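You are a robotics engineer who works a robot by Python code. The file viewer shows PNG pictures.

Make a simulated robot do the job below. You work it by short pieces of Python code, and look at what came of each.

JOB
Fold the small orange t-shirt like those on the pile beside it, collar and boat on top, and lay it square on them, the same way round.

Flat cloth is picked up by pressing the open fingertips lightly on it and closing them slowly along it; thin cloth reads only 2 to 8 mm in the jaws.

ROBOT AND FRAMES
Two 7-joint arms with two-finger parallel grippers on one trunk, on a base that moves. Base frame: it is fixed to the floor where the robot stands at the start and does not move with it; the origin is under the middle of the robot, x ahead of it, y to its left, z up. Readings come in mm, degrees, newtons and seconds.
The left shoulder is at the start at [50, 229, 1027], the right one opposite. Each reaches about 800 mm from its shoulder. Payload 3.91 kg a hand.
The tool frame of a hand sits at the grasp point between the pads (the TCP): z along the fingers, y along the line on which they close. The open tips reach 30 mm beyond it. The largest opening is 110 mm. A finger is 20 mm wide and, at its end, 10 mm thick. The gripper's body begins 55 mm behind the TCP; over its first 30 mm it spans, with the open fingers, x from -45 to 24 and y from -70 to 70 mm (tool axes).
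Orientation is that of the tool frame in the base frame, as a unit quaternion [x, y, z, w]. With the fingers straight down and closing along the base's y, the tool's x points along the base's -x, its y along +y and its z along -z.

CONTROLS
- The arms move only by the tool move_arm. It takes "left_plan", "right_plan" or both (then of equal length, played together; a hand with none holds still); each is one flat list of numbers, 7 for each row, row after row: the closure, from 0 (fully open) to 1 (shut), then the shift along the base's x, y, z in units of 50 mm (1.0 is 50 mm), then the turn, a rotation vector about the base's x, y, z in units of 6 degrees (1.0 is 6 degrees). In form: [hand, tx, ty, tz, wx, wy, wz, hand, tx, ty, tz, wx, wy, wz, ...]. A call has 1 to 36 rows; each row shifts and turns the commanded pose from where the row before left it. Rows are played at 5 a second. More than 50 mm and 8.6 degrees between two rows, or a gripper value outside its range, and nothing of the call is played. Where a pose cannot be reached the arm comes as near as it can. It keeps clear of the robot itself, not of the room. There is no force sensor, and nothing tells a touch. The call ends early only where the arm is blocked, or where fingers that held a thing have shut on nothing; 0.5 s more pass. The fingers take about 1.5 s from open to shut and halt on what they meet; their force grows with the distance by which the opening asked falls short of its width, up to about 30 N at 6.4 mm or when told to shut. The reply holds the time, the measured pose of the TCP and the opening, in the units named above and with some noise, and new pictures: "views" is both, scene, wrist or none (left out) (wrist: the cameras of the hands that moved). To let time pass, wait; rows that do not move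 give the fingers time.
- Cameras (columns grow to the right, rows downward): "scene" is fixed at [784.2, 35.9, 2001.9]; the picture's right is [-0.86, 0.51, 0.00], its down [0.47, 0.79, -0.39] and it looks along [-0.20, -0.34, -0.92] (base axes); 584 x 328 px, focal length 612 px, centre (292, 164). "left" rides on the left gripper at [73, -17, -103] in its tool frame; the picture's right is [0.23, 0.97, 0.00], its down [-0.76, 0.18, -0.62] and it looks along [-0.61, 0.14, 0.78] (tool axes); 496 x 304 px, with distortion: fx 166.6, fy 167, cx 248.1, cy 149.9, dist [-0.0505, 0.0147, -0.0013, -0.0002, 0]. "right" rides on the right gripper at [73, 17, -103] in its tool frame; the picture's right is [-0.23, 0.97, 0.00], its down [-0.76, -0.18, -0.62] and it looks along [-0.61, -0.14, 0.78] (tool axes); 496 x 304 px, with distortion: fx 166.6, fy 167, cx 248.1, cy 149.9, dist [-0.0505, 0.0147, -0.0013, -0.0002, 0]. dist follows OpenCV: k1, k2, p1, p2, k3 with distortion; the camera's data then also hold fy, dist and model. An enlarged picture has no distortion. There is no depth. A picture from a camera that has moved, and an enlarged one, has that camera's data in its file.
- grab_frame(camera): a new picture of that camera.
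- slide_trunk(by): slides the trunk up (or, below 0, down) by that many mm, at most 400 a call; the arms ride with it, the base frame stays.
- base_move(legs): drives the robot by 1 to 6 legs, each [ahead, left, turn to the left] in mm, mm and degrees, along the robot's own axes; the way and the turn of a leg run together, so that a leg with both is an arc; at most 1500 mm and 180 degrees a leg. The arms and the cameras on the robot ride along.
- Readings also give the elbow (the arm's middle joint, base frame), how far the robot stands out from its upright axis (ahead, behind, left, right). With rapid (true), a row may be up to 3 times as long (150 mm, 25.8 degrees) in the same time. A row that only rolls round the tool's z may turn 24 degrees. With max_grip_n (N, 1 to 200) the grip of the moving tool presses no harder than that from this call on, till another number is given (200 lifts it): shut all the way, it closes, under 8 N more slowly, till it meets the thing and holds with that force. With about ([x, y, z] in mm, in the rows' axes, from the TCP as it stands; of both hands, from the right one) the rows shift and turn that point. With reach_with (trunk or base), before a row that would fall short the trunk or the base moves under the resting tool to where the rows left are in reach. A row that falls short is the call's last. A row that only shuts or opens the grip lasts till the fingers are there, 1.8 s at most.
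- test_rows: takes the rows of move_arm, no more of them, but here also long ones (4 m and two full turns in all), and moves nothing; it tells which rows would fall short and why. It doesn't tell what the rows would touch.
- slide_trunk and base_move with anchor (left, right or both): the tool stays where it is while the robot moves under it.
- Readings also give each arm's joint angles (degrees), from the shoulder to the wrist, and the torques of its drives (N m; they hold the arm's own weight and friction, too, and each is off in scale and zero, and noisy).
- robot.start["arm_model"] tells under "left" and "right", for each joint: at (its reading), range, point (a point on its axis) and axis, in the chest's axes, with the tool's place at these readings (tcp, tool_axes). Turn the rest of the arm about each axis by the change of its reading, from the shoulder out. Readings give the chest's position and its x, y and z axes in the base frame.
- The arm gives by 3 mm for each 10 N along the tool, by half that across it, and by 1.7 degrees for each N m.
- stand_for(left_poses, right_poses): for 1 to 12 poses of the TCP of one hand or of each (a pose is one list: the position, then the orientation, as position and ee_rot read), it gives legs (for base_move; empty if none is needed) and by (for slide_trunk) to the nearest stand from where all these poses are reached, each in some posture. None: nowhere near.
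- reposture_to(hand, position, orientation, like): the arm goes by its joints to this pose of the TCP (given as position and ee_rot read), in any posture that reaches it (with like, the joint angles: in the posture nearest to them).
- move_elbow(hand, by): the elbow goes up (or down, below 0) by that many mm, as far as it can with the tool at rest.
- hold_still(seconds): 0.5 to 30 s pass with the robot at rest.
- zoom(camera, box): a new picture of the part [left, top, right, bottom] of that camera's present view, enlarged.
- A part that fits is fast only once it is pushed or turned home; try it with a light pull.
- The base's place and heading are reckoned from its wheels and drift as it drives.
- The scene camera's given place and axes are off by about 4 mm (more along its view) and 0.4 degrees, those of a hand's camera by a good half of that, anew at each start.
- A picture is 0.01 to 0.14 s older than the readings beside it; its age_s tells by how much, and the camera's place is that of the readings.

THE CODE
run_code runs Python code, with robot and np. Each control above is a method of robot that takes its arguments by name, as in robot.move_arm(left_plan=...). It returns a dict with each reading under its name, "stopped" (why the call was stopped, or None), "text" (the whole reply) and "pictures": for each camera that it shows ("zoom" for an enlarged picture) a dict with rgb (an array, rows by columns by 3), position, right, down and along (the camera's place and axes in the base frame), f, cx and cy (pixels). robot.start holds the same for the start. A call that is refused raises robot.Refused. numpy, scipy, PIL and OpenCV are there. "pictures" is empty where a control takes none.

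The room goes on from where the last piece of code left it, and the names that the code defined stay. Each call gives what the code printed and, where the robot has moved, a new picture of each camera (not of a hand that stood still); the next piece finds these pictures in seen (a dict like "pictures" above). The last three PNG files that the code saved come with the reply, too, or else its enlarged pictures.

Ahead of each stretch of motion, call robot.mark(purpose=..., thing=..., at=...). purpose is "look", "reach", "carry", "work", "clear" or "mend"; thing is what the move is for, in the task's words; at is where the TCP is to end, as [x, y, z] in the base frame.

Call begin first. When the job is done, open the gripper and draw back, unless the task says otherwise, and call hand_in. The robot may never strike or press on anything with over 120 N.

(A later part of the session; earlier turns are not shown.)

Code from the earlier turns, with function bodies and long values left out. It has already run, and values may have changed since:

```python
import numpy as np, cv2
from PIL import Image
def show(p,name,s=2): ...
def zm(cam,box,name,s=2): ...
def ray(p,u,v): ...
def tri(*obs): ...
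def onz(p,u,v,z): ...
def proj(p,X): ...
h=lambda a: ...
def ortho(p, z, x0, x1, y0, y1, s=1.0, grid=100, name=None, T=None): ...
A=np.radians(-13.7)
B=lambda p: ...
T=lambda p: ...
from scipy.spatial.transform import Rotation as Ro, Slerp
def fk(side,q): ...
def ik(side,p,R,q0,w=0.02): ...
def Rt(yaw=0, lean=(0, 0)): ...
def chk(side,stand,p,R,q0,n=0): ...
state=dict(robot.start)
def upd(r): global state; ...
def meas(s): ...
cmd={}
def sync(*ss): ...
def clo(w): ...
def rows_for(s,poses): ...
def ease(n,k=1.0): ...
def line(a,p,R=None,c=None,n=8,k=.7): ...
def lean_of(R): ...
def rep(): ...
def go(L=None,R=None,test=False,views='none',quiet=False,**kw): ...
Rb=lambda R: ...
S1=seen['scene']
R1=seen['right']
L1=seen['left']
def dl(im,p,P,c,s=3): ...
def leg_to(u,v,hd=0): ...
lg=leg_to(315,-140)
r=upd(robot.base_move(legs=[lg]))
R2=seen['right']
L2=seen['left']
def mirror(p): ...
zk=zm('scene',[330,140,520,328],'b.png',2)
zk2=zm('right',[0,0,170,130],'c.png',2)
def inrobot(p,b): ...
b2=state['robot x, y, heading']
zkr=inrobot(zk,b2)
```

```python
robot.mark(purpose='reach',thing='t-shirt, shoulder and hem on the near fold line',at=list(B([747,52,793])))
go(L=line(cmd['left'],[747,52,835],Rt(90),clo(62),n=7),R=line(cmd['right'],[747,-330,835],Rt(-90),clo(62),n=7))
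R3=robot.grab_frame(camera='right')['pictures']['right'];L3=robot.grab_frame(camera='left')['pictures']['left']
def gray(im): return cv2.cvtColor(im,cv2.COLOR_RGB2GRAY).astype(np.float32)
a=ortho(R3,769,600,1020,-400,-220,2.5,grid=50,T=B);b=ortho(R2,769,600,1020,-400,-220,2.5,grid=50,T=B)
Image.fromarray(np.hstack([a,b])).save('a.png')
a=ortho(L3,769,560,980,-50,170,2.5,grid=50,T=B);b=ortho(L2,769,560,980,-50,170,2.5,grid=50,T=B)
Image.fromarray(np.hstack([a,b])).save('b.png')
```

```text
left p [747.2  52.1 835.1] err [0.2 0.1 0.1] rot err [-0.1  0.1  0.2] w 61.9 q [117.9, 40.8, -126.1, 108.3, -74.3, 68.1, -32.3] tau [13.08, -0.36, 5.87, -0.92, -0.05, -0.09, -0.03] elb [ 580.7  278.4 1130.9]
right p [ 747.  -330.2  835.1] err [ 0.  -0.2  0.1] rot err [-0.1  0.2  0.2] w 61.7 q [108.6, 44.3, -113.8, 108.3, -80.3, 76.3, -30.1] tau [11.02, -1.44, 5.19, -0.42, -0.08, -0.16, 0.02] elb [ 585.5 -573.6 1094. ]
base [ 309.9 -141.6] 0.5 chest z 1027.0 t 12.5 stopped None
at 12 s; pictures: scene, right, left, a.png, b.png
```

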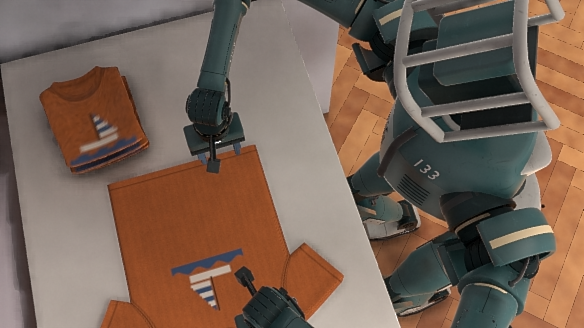

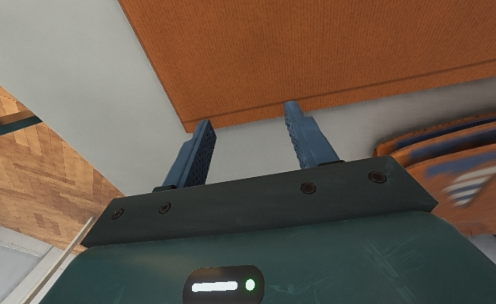

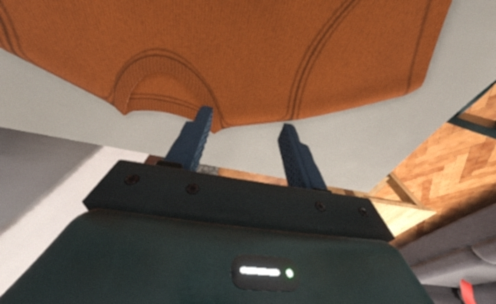

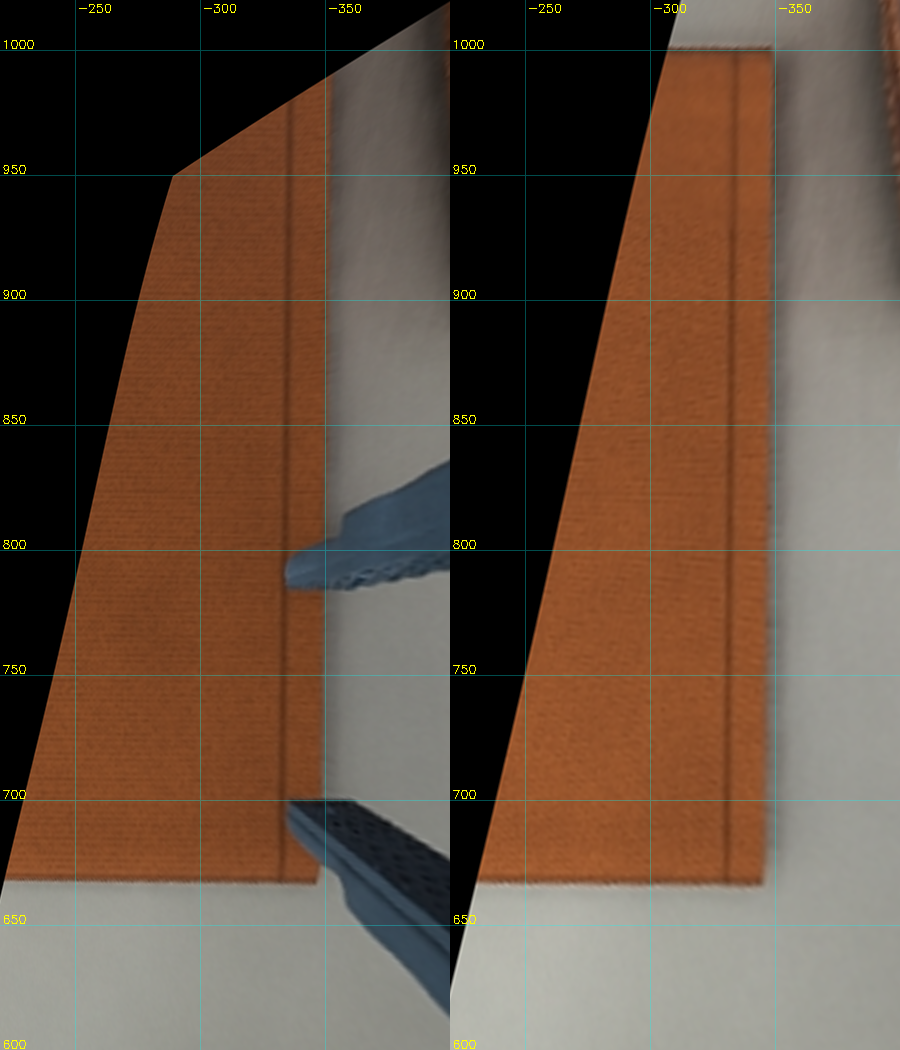

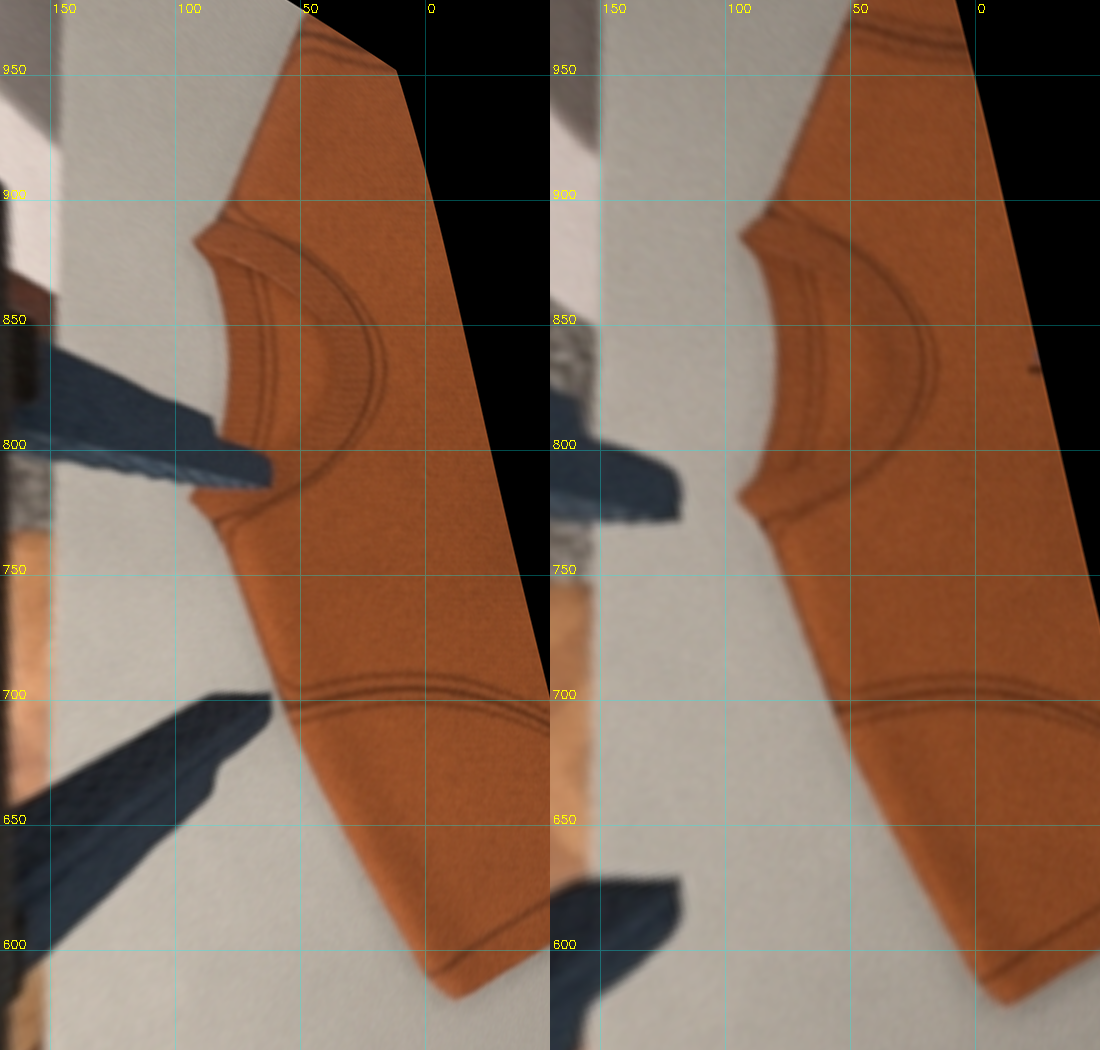

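```python
go(L=line(cmd['left'],[747,50,796],n=5),R=line(cmd['right'],[747,-333,796],n=5))
def down(dz,ss=('left','right'),n=1):
    a={}
    for s in ss:a['L' if s=='left' else 'R']=line(cmd[s],cmd[s][0]-[0,0,dz],n=n)
    return go(**a)
down(4);
```

```text
left p [747.9  49.6 796.1] err [ 0.9 -0.4  0.1] rot err [-0.1  0.1  0.1] w 61.9 q [110.5, 40.9, -124.1, 107.6, -80.5, 66.4, -30.0] tau [12.56, 0.09, 5.88, -0.33, -0.04, -0.07, 0.06] elb [ 591.7  279.1 1103. ]
right p [ 747.3 -333.2  796.4] err [ 0.3 -0.2  0.4] rot err [-0.2  0.1  0.2] w 61.7 q [104.3, 44.2, -115.8, 107.8, -84.6, 72.3, -29.5] tau [10.97, -1.02, 4.79, 0.01, -0.06, -0.18, 0.0] elb [ 590.5 -572.4 1077.2]
base [ 309.9 -141.6] 0.5 chest z 1027.5 t 14.0 stopped None
left p [747.2  49.5 792.3] err [ 0.2 -0.5  0.3] rot err [-0.1  0.1  0.1] w 61.9 q [110.0, 40.8, -124.3, 107.5, -80.9, 65.9, -29.9] tau [12.41, -0.65, 5.91, -0.87, 0.01, -0.09, 0.05] elb [ 592.9  278.4 1101.1]
right p [ 747.3 -333.5  795.1] err [ 0.3 -0.5  3.1] rot err [-0.1  0.1  0.2] w 61.7 q [104.1, 44.2, -115.8, 107.9, -85.0, 72.1, -29.4] tau [9.53, -1.76, 3.73, 0.05, -0.06, -0.35, 0.0] elb [ 591.5 -572.3 1076. ]
base [ 309.9 -141.6] 0.5 chest z 1027.6 t 14.5 stopped None
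at 15 s; pictures: scene, right, left
```

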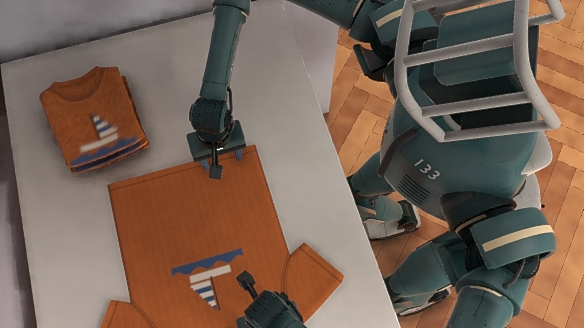

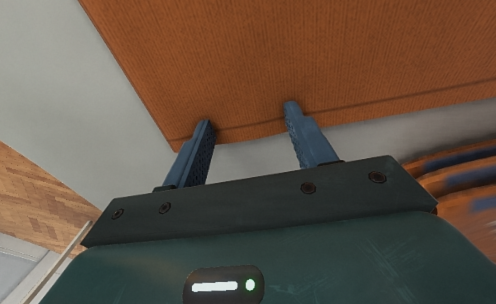

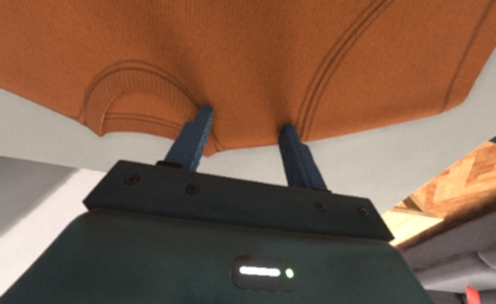

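```python
go(L=line(cmd['left'],[747,50,789],n=1),R=line(cmd['right'],[747,-333,793],n=1));
zm('left',[150,60,350,183],'a.png');zm('right',[150,60,350,183],'b.png');
```

```text
left p [747.2  49.7 790.3] err [ 0.2 -0.3  1.3] rot err [-0.1 -0.1  0.1] w 61.9 q [109.8, 40.8, -124.4, 107.5, -81.1, 65.7, -29.8] tau [10.99, -0.75, 5.25, -0.63, 0.02, -0.06, 0.05] elb [ 593.   278.4 1100. ]
right p [ 747.2 -333.5  795.2] err [ 0.2 -0.5  2.2] rot err [-0.2  0.1  0.2] w 61.7 q [104.1, 44.2, -115.8, 107.9, -84.9, 72.1, -29.4] tau [10.17, -1.81, 4.42, -0.25, 0.08, -0.2, -0.06] elb [ 591.5 -572.3 1076. ]
base [ 309.9 -141.6] 0.5 chest z 1027.5 t 14.9 stopped None
at 15 s; pictures: scene, a.png, b.png
```

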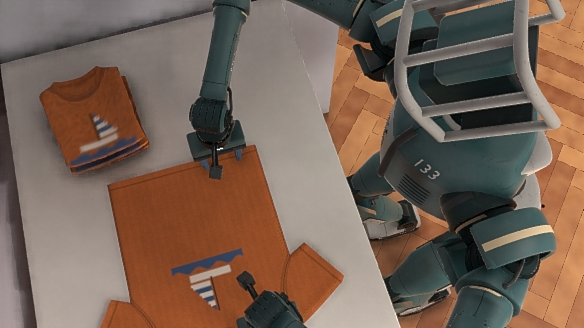

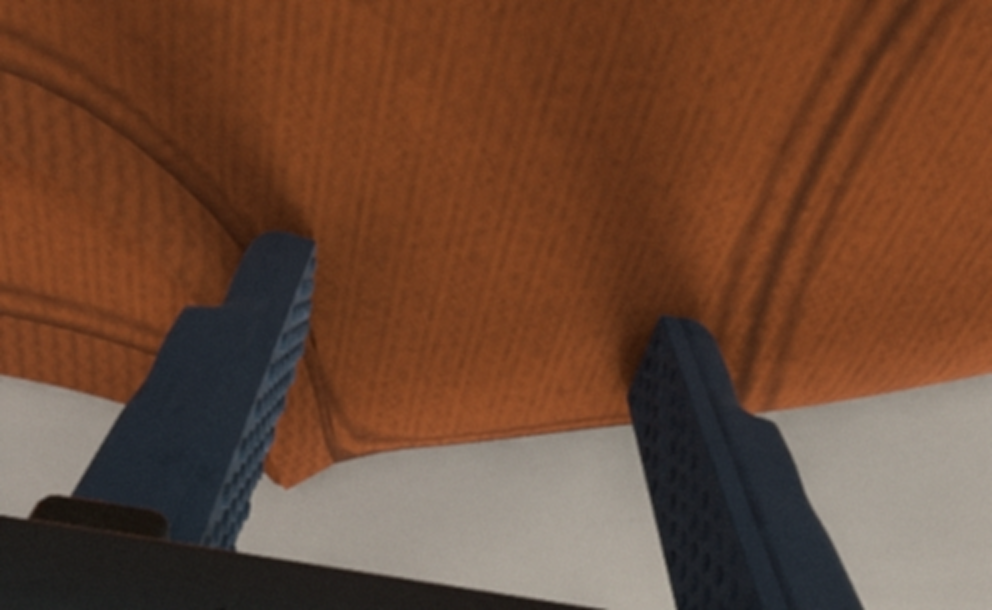

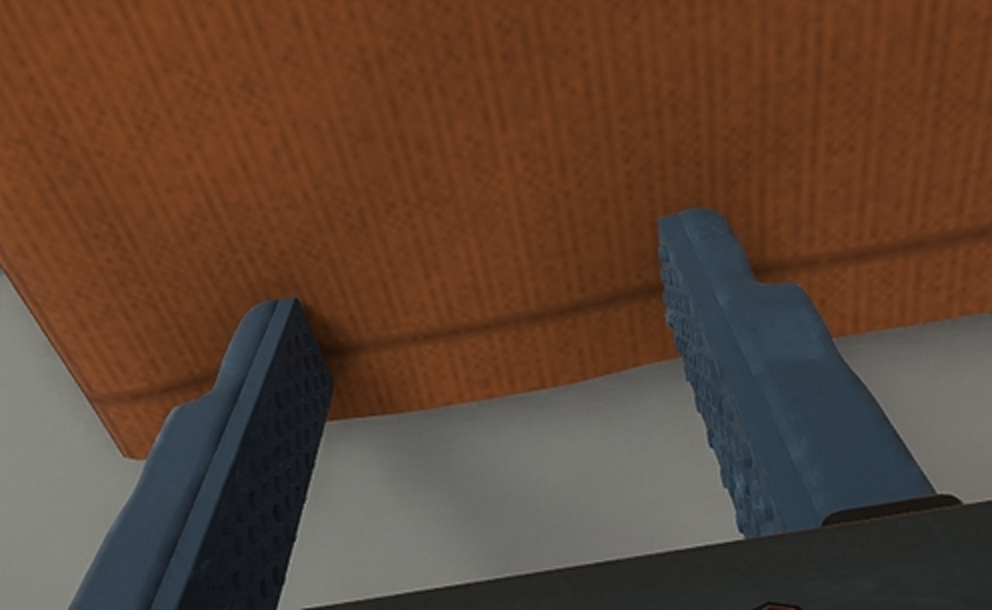

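```python
robot.mark(purpose='reach',thing='t-shirt, pinch on the near fold line',at=list(B([747,50,789])))
go(L=line(cmd['left'],[747,50,788.5],c=1,n=12,k=0),R=line(cmd['right'],[747,-333,793],c=1,n=12,k=0));
zm('left',[150,60,350,183],'a.png');zm('right',[150,60,350,183],'b.png');zm('scene',[90,110,360,328],'c.png');
```

```text
left p [747.5  49.4 790.6] err [ 0.5 -0.6  2.1] rot err [-0.3 -0.4  0.1] w 5.4 q [109.8, 41.0, -124.2, 107.6, -81.3, 65.6, -29.9] tau [11.79, -0.13, 5.18, -0.36, 0.05, 0.04, 0.0] elb [ 592.8  279.3 1099.9]
right p [ 747.9 -332.8  795.5] err [0.9 0.2 2.5] rot err [-0.   0.2 -0.1] w 5.6 q [104.0, 44.2, -115.6, 107.7, -84.9, 72.1, -29.2] tau [9.8, -1.46, 4.25, 0.06, 0.13, -0.02, -0.01] elb [ 591.5 -572.3 1076. ]
base [ 309.9 -141.6] 0.5 chest z 1027.5 t 24.5 stopped None
at 25 s; pictures: scene, right, left, a.png, b.png, c.png
```

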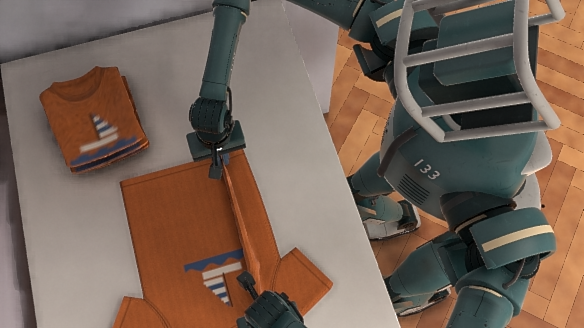

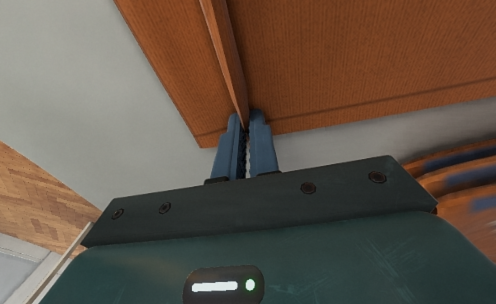

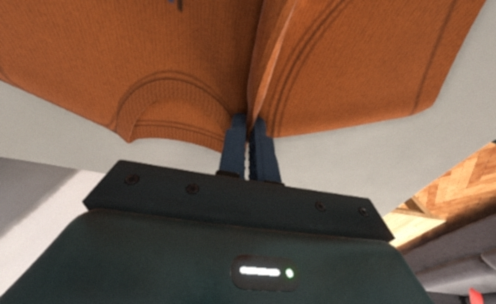

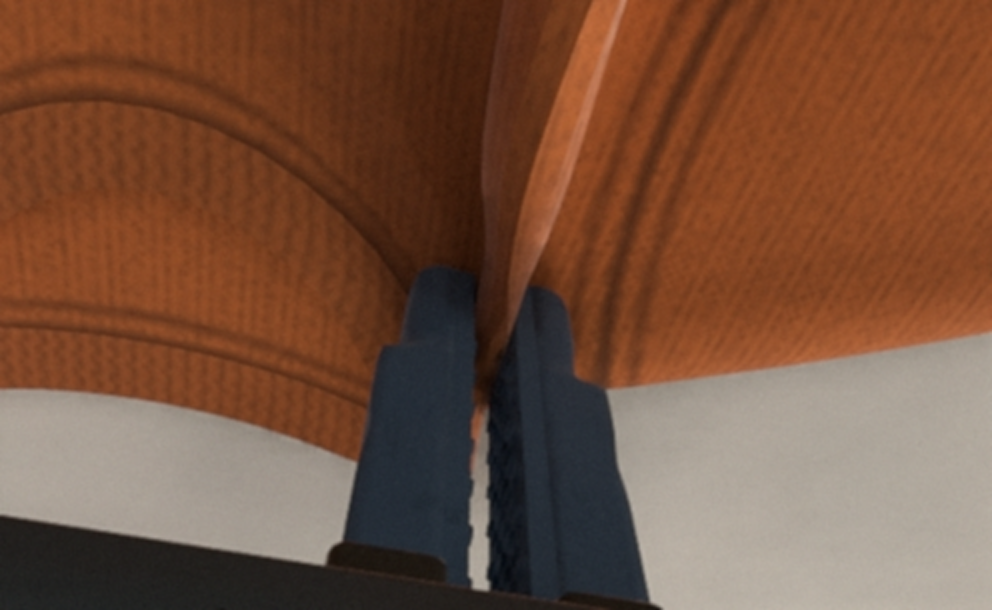

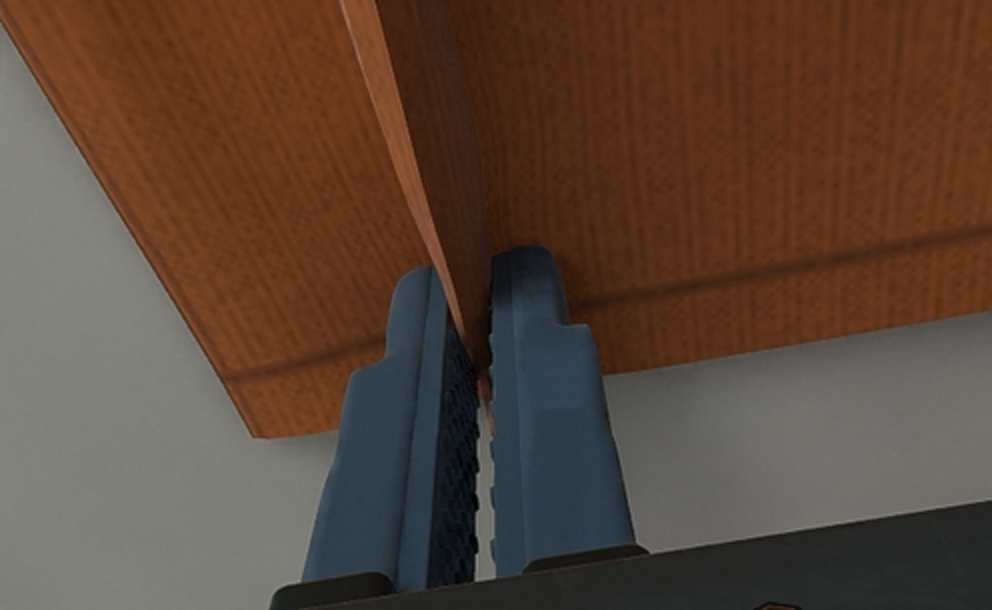

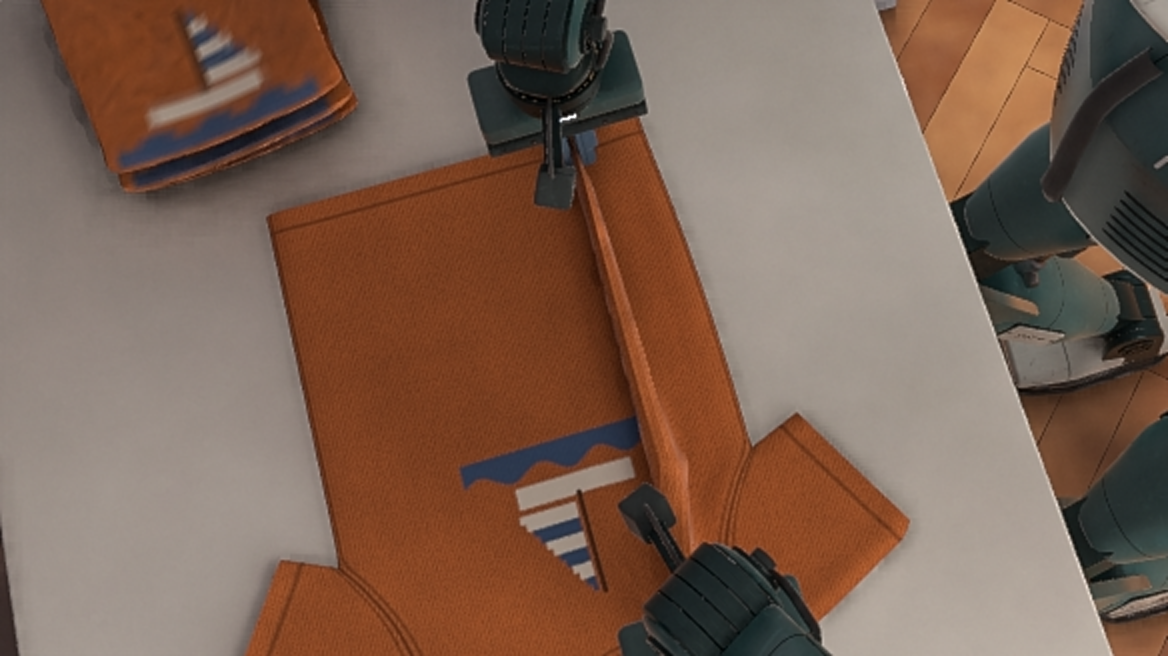

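```python
from scipy.interpolate import CubicSpline, PchipInterpolator
def curve(W,n,k=.8):
    W=np.array(W,float);d=np.r_[0,np.cumsum(np.linalg.norm(np.diff(W[:,:3],axis=0),axis=1))]
    f=PchipInterpolator(d,W);s=np.linspace(0,d[-1],400);P=f(s)
    al=np.r_[0,np.cumsum(np.linalg.norm(np.diff(P[:,:3],axis=0),axis=1))]
    return f(np.interp(ease(n,k)*al[-1],al,s))
up=curve([[747,0,788.5],[742,0,880],[680,0,1010],[590,0,1100],[550,0,1128]],22)
Lp=[[np.array([p[0],51,p[2]]),Rt(90),1] for p in up];Rp=[[np.array([p[0],-334,p[2]+4.5]),Rt(-90),1] for p in up]
go(L=Lp,R=Rp,test=True)
dn=curve([[550,0,1128,0],[562,0,1100,0],[655,0,1020,0],[770,0,915,-5],[885,0,808,-12]],14)
L2p=[[np.array([p[0],51,p[2]]),Rt(90,(p[3],0)),1] for p in dn];R2p=[[np.array([p[0],-334,p[2]+4.5]),Rt(-90,(p[3],0)),1] for p in dn]
go(L=Lp+L2p,R=Rp+R2p,test=True);
```

```text
every row is in reach
every row is in reach
at 25 s; pictures: scene
```

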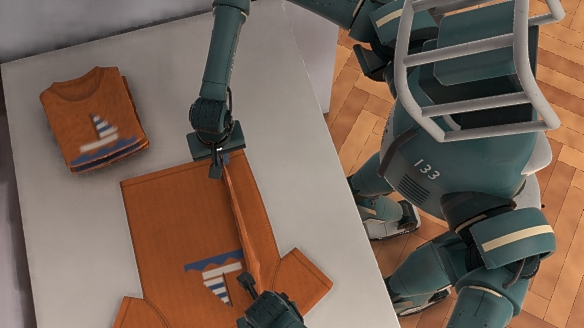

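```python
robot.mark(purpose='work',thing='t-shirt, lift by the fold line to turn it face down',at=list(B(Lp[-1][0])))
go(L=Lp,R=Rp);
zm('scene',[150,0,480,328],'c.png');
```

```text
left p [ 549.8   50.8 1128.4] err [-0.2 -0.2  0.4] rot err [ 0.   0.  -0.1] w 5.0 q [155.5, 50.8, -100.2, 117.6, -33.8, 106.4, -18.6] tau [6.46, -2.32, 3.93, -4.04, 0.01, 0.26, 0.02] elb [ 449.   315.3 1218.1]
right p [ 549.4 -334.2 1132.5] err [-0.6 -0.2  0. ] rot err [0.  0.4 0.3] w 5.2 q [147.2, 51.3, -90.0, 116.9, -34.9, 110.4, -13.8] tau [5.66, -4.14, 2.75, -3.83, -0.04, 0.19, -0.02] elb [ 474.5 -599.6 1203.1]
base [ 309.9 -141.6] 0.5 chest z 1027.0 t 29.3 stopped None
at 29 s; pictures: scene, right, left, c.png
```

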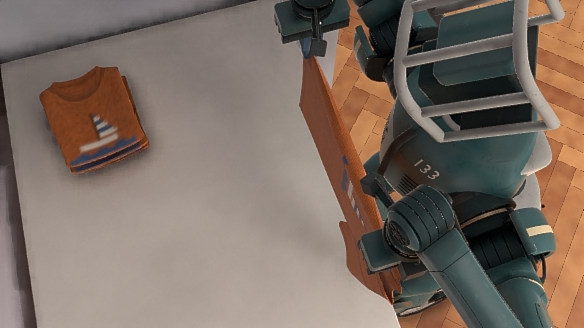

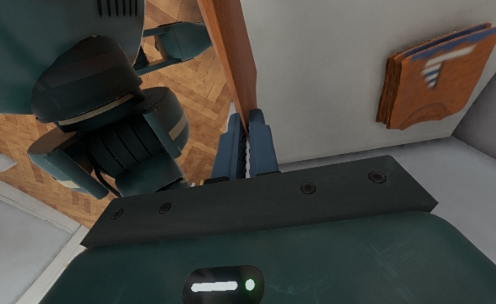

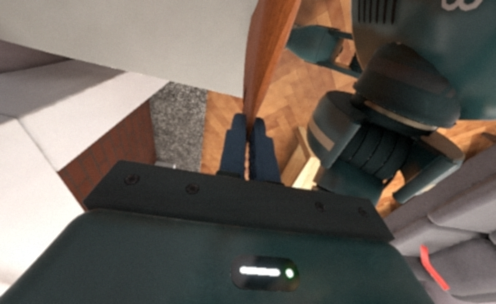

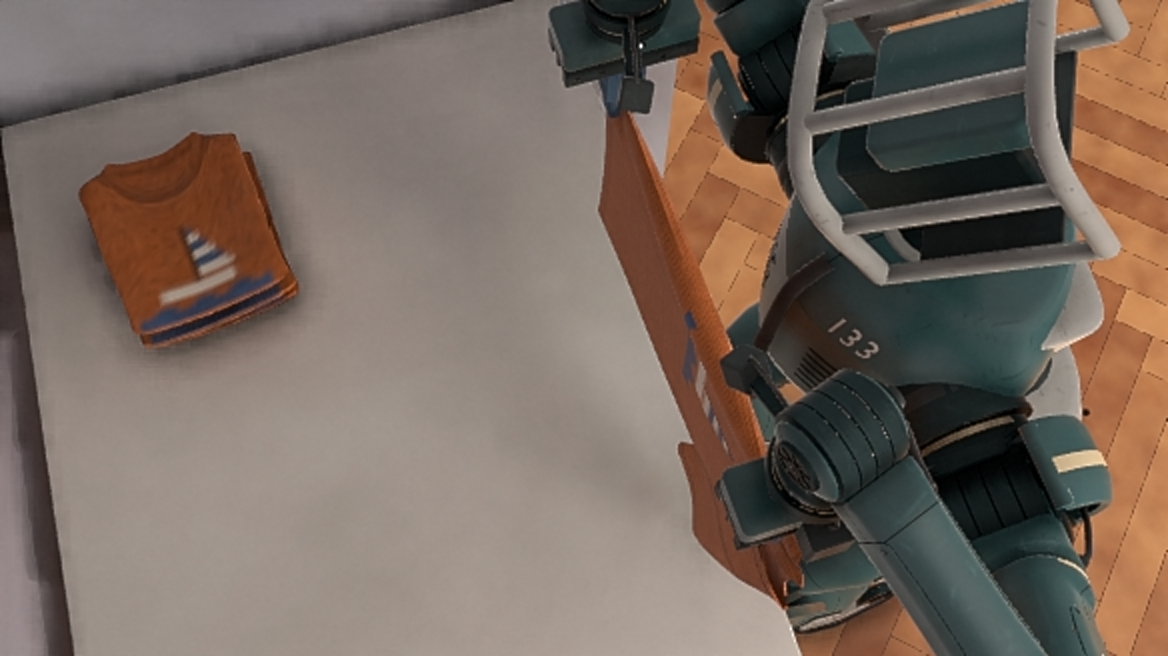

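```python
dn=curve([[550,0,1128,0],[566,0,1102,0],[660,0,1022,0],[775,0,918,-5],[888,0,810,-12]],24)
L2p=[[np.array([p[0],51,p[2]]),Rt(90,(p[3],0)),1] for p in dn];R2p=[[np.array([p[0],-334,p[2]+4.5]),Rt(-90,(p[3],0)),1] for p in dn]
robot.mark(purpose='work',thing='t-shirt, lay face down with the first side folded in',at=list(B(L2p[-1][0])))
go(L=L2p,R=R2p);
zm('scene',[90,110,400,328],'c.png');
```

```text
left p [888.2  50.2 810.1] err [ 0.2 -0.8  0.1] rot err [-0.1  0.  -0.3] w 5.0 q [97.7, 17.9, -117.1, 49.6, -62.4, 87.3, -64.0] tau [16.86, 1.2, 4.87, -1.92, 0.12, 0.28, -0.03] elb [ 657.9  167.6 1059. ]
right p [ 887.6 -334.4  814.4] err [-0.4 -0.4 -0.1] rot err [-0.1 -0.2  0.1] w 5.2 q [95.6, 20.2, -110.1, 51.0, -68.7, 89.8, -61.9] tau [15.86, -0.49, 3.8, -0.81, -0.1, 0.11, 0.02] elb [ 657.3 -458.4 1050.1]
base [ 309.9 -141.6] 0.5 chest z 1027.3 t 34.7 stopped None
at 35 s; pictures: scene, right, left, c.png
```

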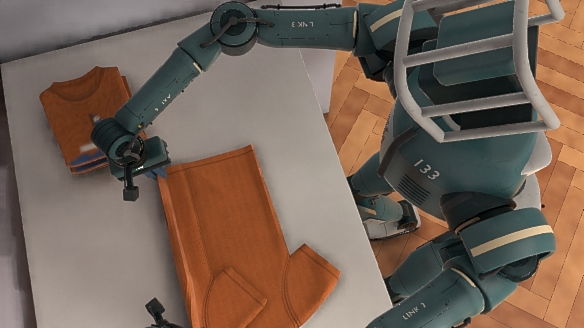

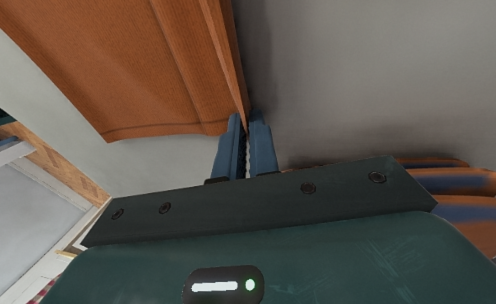

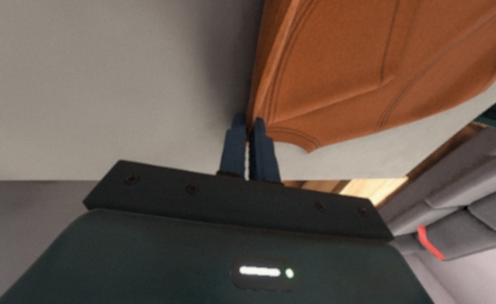

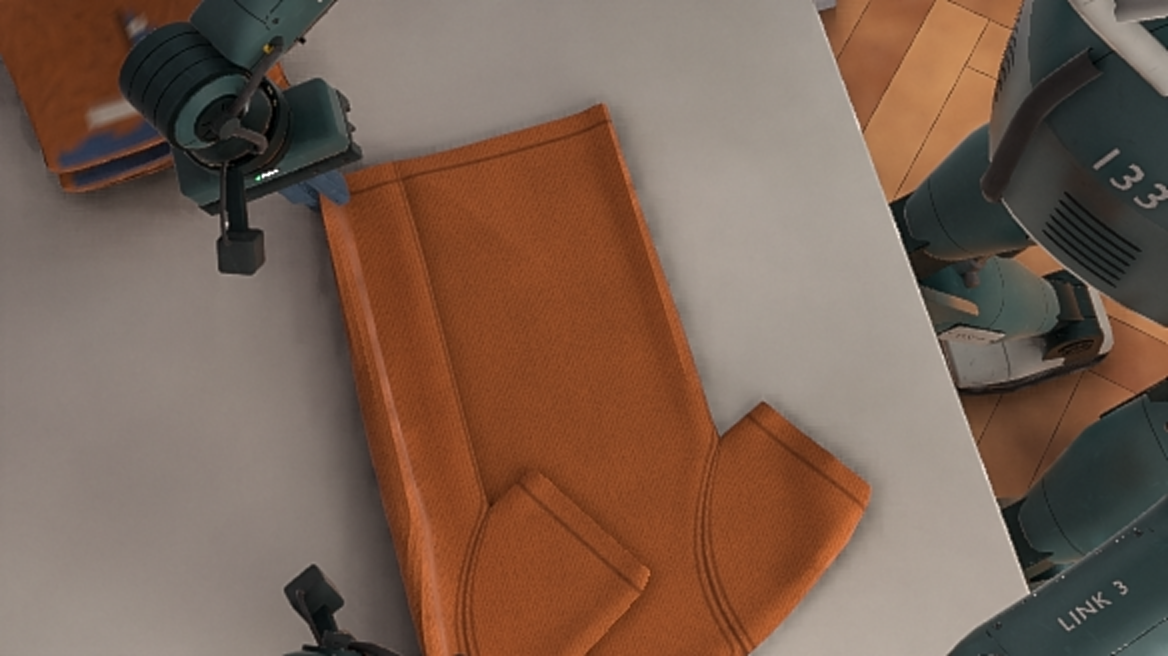

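```python
robot.mark(purpose='clear',thing='t-shirt, first fold',at=list(B([880,51,900])))
def rel(s,v,dz,yaw):
    P=[[891,807,-12,.93],[896,806,-11,.82],[902,806,-10,.72],[906,807,-9,clo(40)],[908,812,-8,clo(40)],[910,826,-6,clo(40)],[908,848,-4,clo(42)],[900,875,-2,clo(46)],[885,895,0,clo(50)]]
    return [[np.array([u,v,z+dz]),Rt(yaw,(a,0)),c] for u,z,a,c in P]
go(L=rel('left',51,0,90),R=rel('right',-334,4.5,-90));
zs=zm('scene',[90,110,400,328],'c.png');
ortho(zs,767,500,1000,-420,150,2,grid=50,name='a.png',T=B);
ortho(seen['left'],767,500,1000,-420,150,2,grid=50,name='b.png',T=B);
```

```text
left p [884.7  50.3 895.7] err [-0.3 -0.7  0.7] rot err [ 0.1 -0.1 -0.2] w 49.9 q [110.9, 25.6, -117.4, 67.3, -65.7, 81.6, -55.1] tau [16.37, 0.83, 5.85, -1.68, 0.14, 0.05, 0.05] elb [ 630.1  206.1 1121. ]
right p [ 884.4 -334.   899.3] err [-0.6  0.  -0.2] rot err [0.2 0.  0.1] w 50.2 q [107.4, 27.9, -109.7, 67.6, -71.4, 85.7, -53.4] tau [15.22, -0.72, 4.71, -1.4, -0.09, -0.19, 0.05] elb [ 632.7 -497.4 1105.1]
base [ 309.9 -141.6] 0.5 chest z 1027.3 t 37.1 stopped None
at 37 s; pictures: scene, right, left, c.png, a.png, b.png
```

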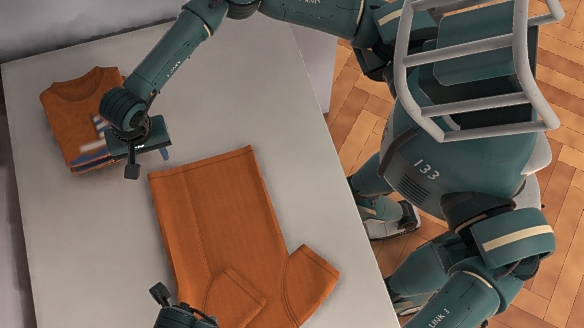

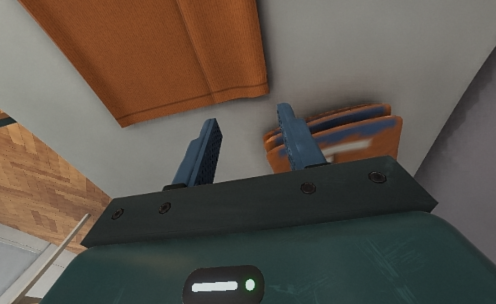

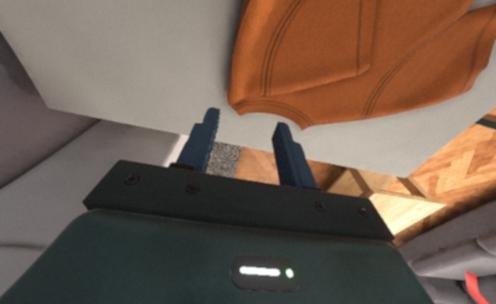

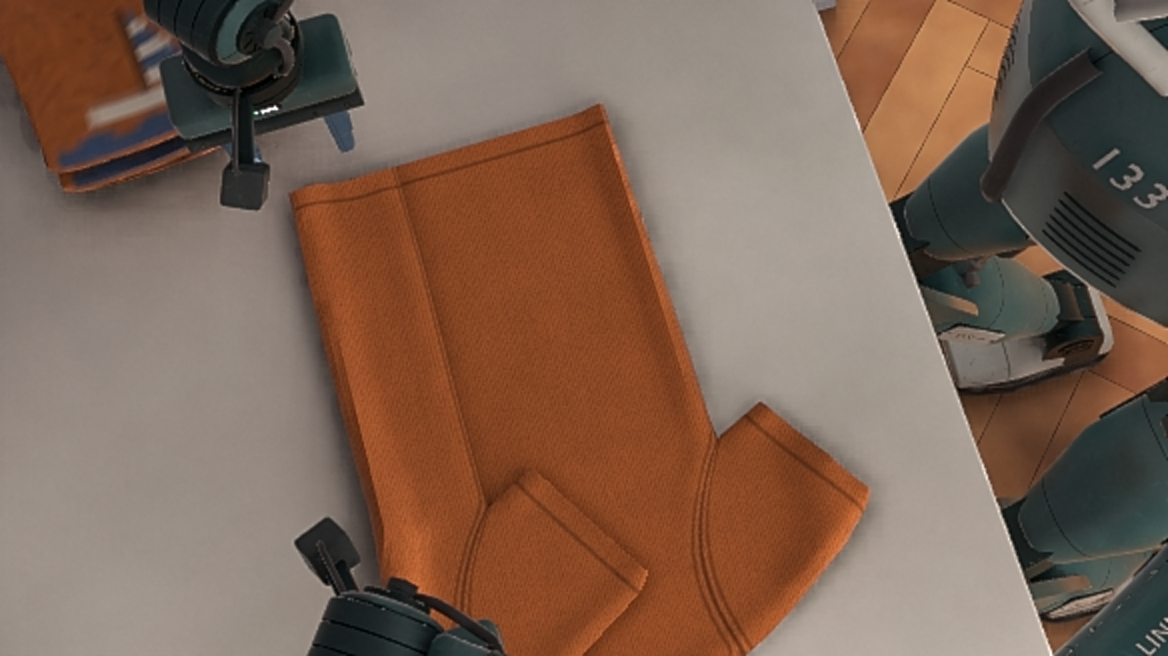

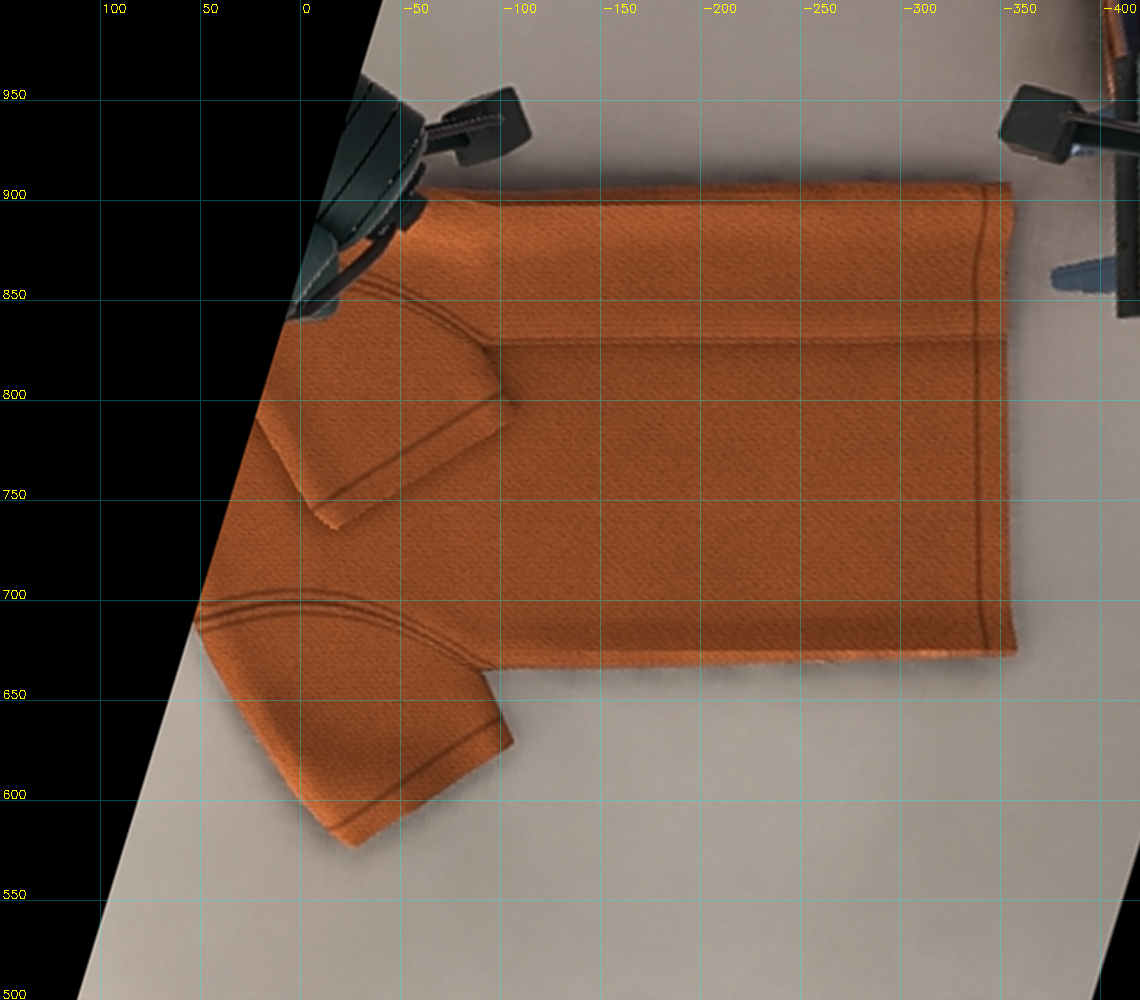

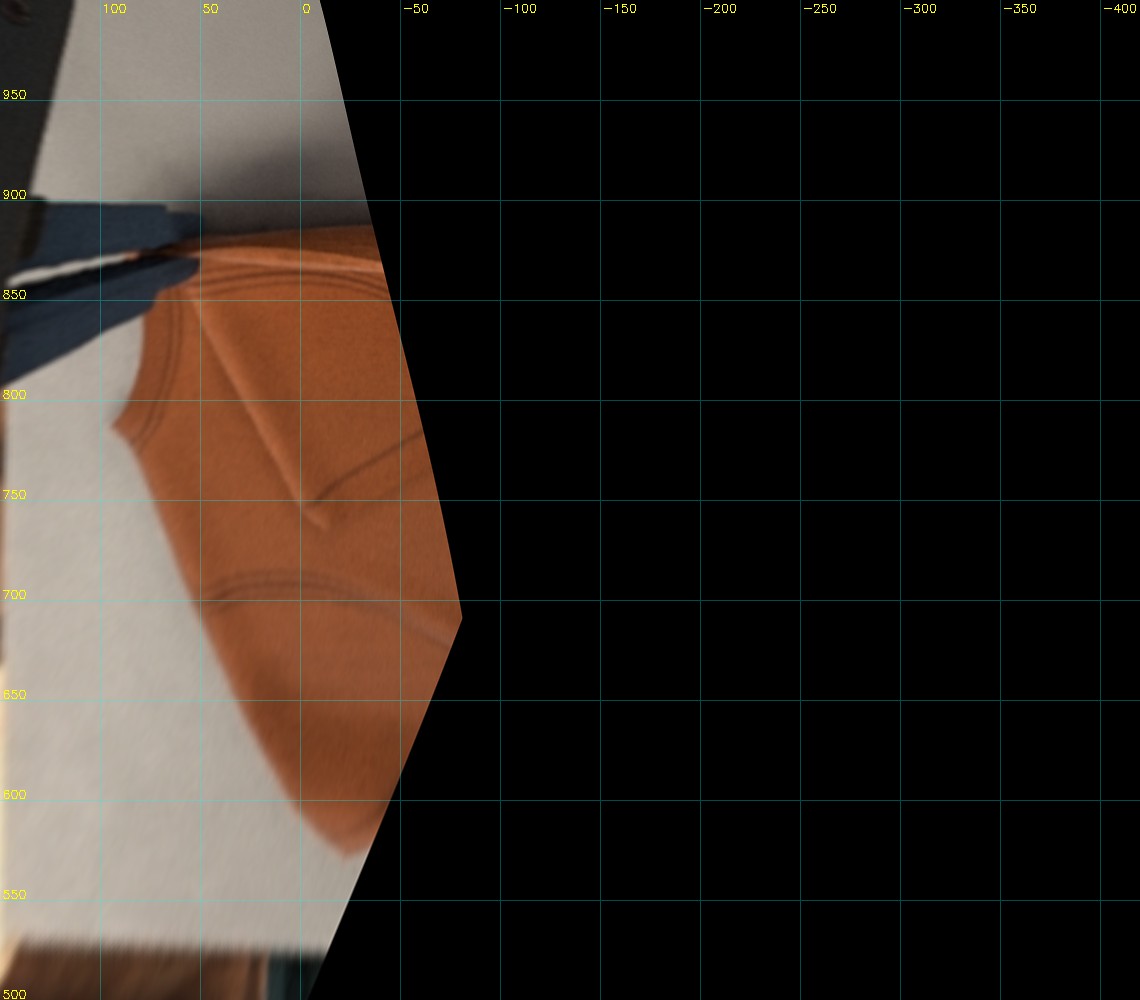

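```python
R4=seen['right'];L4=seen['left']
zR=zm('right',[90,0,300,135],'a.png');zL=zm('left',[215,0,496,150],'b.png')
a=ortho(R4,772,550,950,-400,-220,2.5,grid=50,T=B);b=ortho(L4,768,550,950,-70,130,2.5,grid=50,T=B)
Image.fromarray(np.hstack([b,a])).save('c.png')
```

```text
at 37 s; pictures: a.png, b.png, c.png
```

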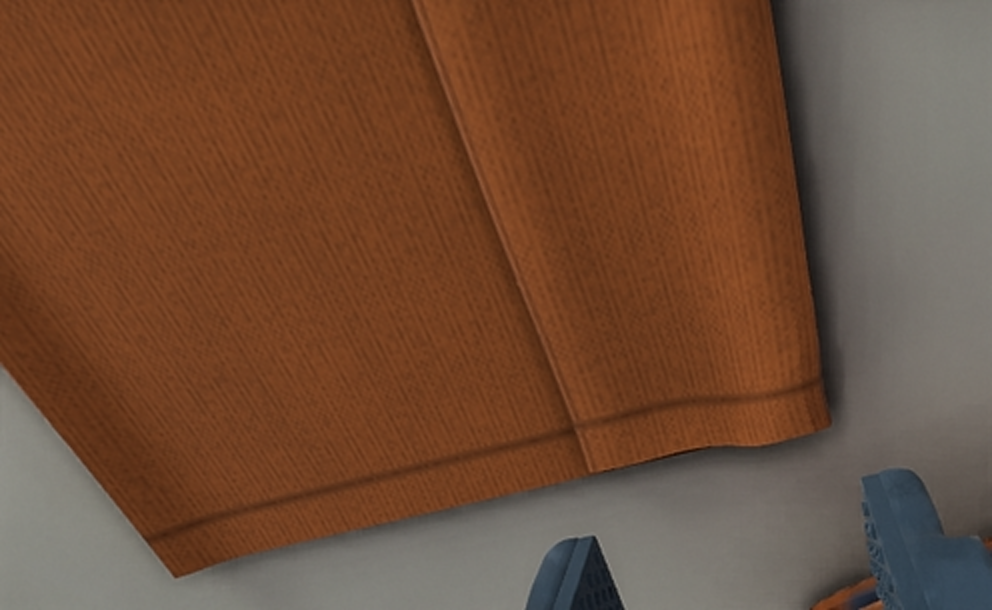

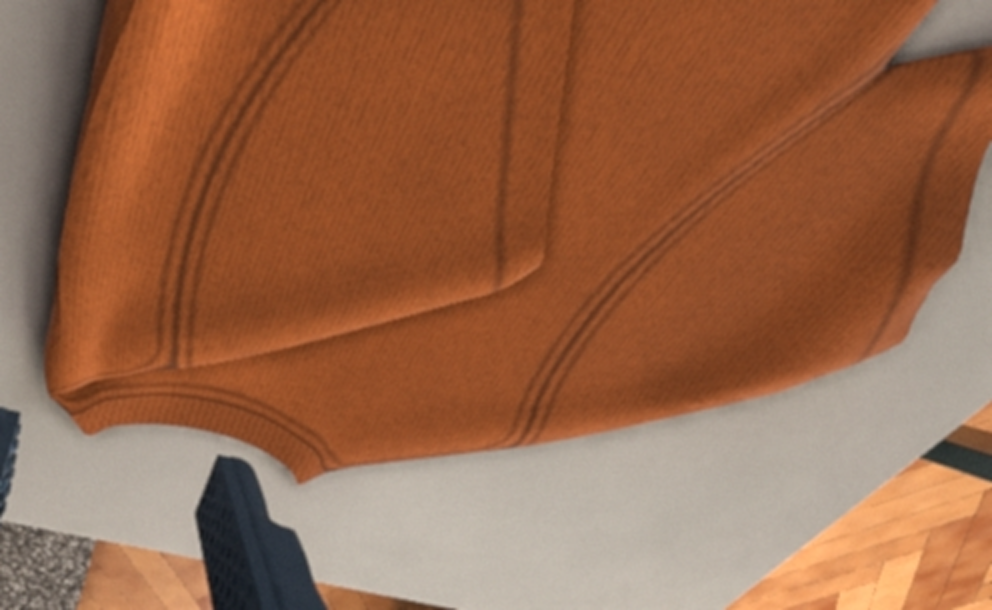

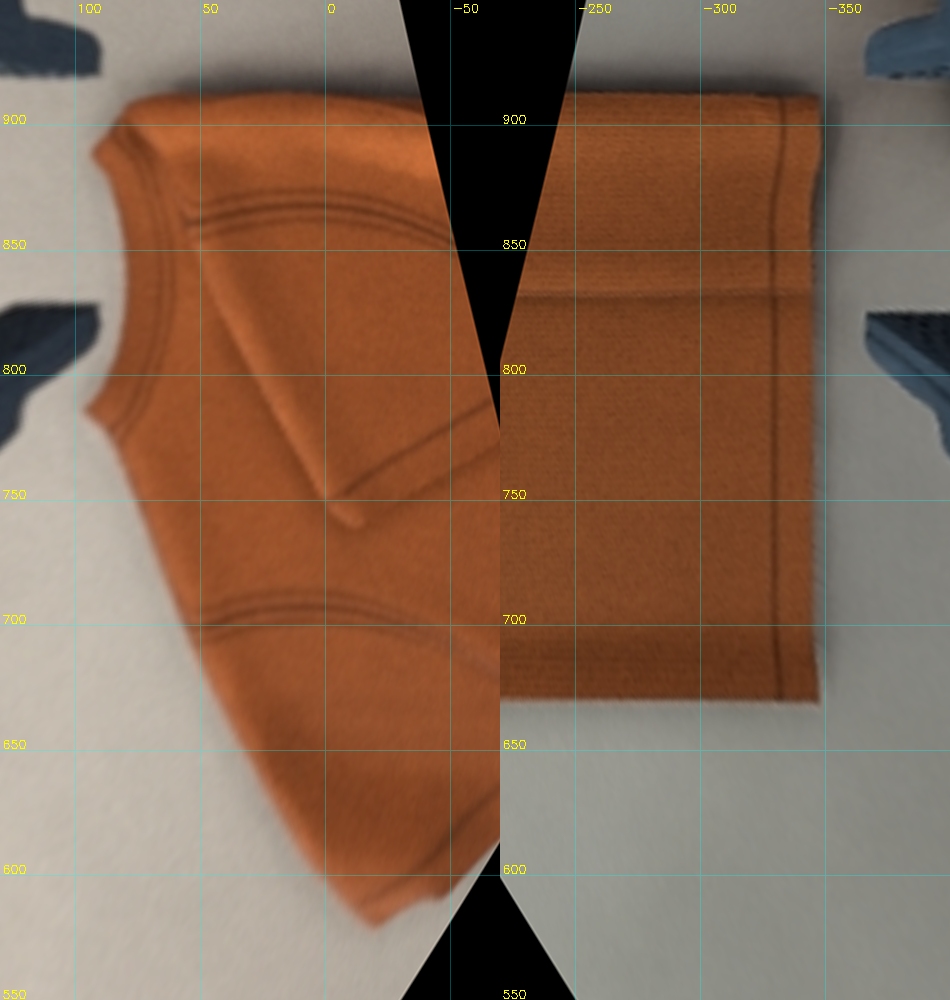

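```python
robot.mark(purpose='reach',thing='t-shirt, near sleeve and near hem corner',at=list(B([626,-35,789])))
def path(s,W,R,c,n,k=.8):
    p0,R0,c0=cmd[s];P=curve([p0]+list(W),n,k);l=line(cmd[s],P[-1],R,c,n,k)
    return [[p,a[1],a[2]] for p,a in zip(P,l)]
go(L=path('left',[[760,0,895],[650,-30,865],[628,-35,835]],Rt(90),clo(42),11),R=path('right',[[790,-333,890],[710,-332,862],[693,-332,835]],Rt(-90),clo(36),11))
R5=robot.grab_frame(camera='right')['pictures']['right'];L5=robot.grab_frame(camera='left')['pictures']['left']
a=ortho(R5,772,550,950,-400,-220,2.5,grid=50,T=B);b=ortho(L5,768,550,950,-150,100,2.5,grid=50,T=B)
Image.fromarray(np.hstack([b,a])).save('c.png')
```

```text
left p [627.5 -35.7 835.4] err [-0.5 -0.7  0.4] rot err [0.  0.  0.1] w 43.9 q [120.0, 31.3, -120.8, 129.8, -78.0, 63.7, -1.5] tau [10.38, 0.29, 4.99, -0.64, -0.02, -0.07, 0.01] elb [ 600.4  234.8 1155.2]
right p [ 693.2 -332.6  834.9] err [ 0.2 -0.6 -0.1] rot err [ 0.1 -0.1 -0.1] w 37.3 q [111.7, 49.6, -115.7, 121.2, -82.5, 75.4, -22.3] tau [9.54, -1.5, 4.77, -0.2, -0.07, -0.17, -0.02] elb [ 563.9 -594.4 1097.9]
base [ 309.9 -141.6] 0.5 chest z 1026.6 t 39.6 stopped None
at 40 s; pictures: scene, right, left, c.png
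```

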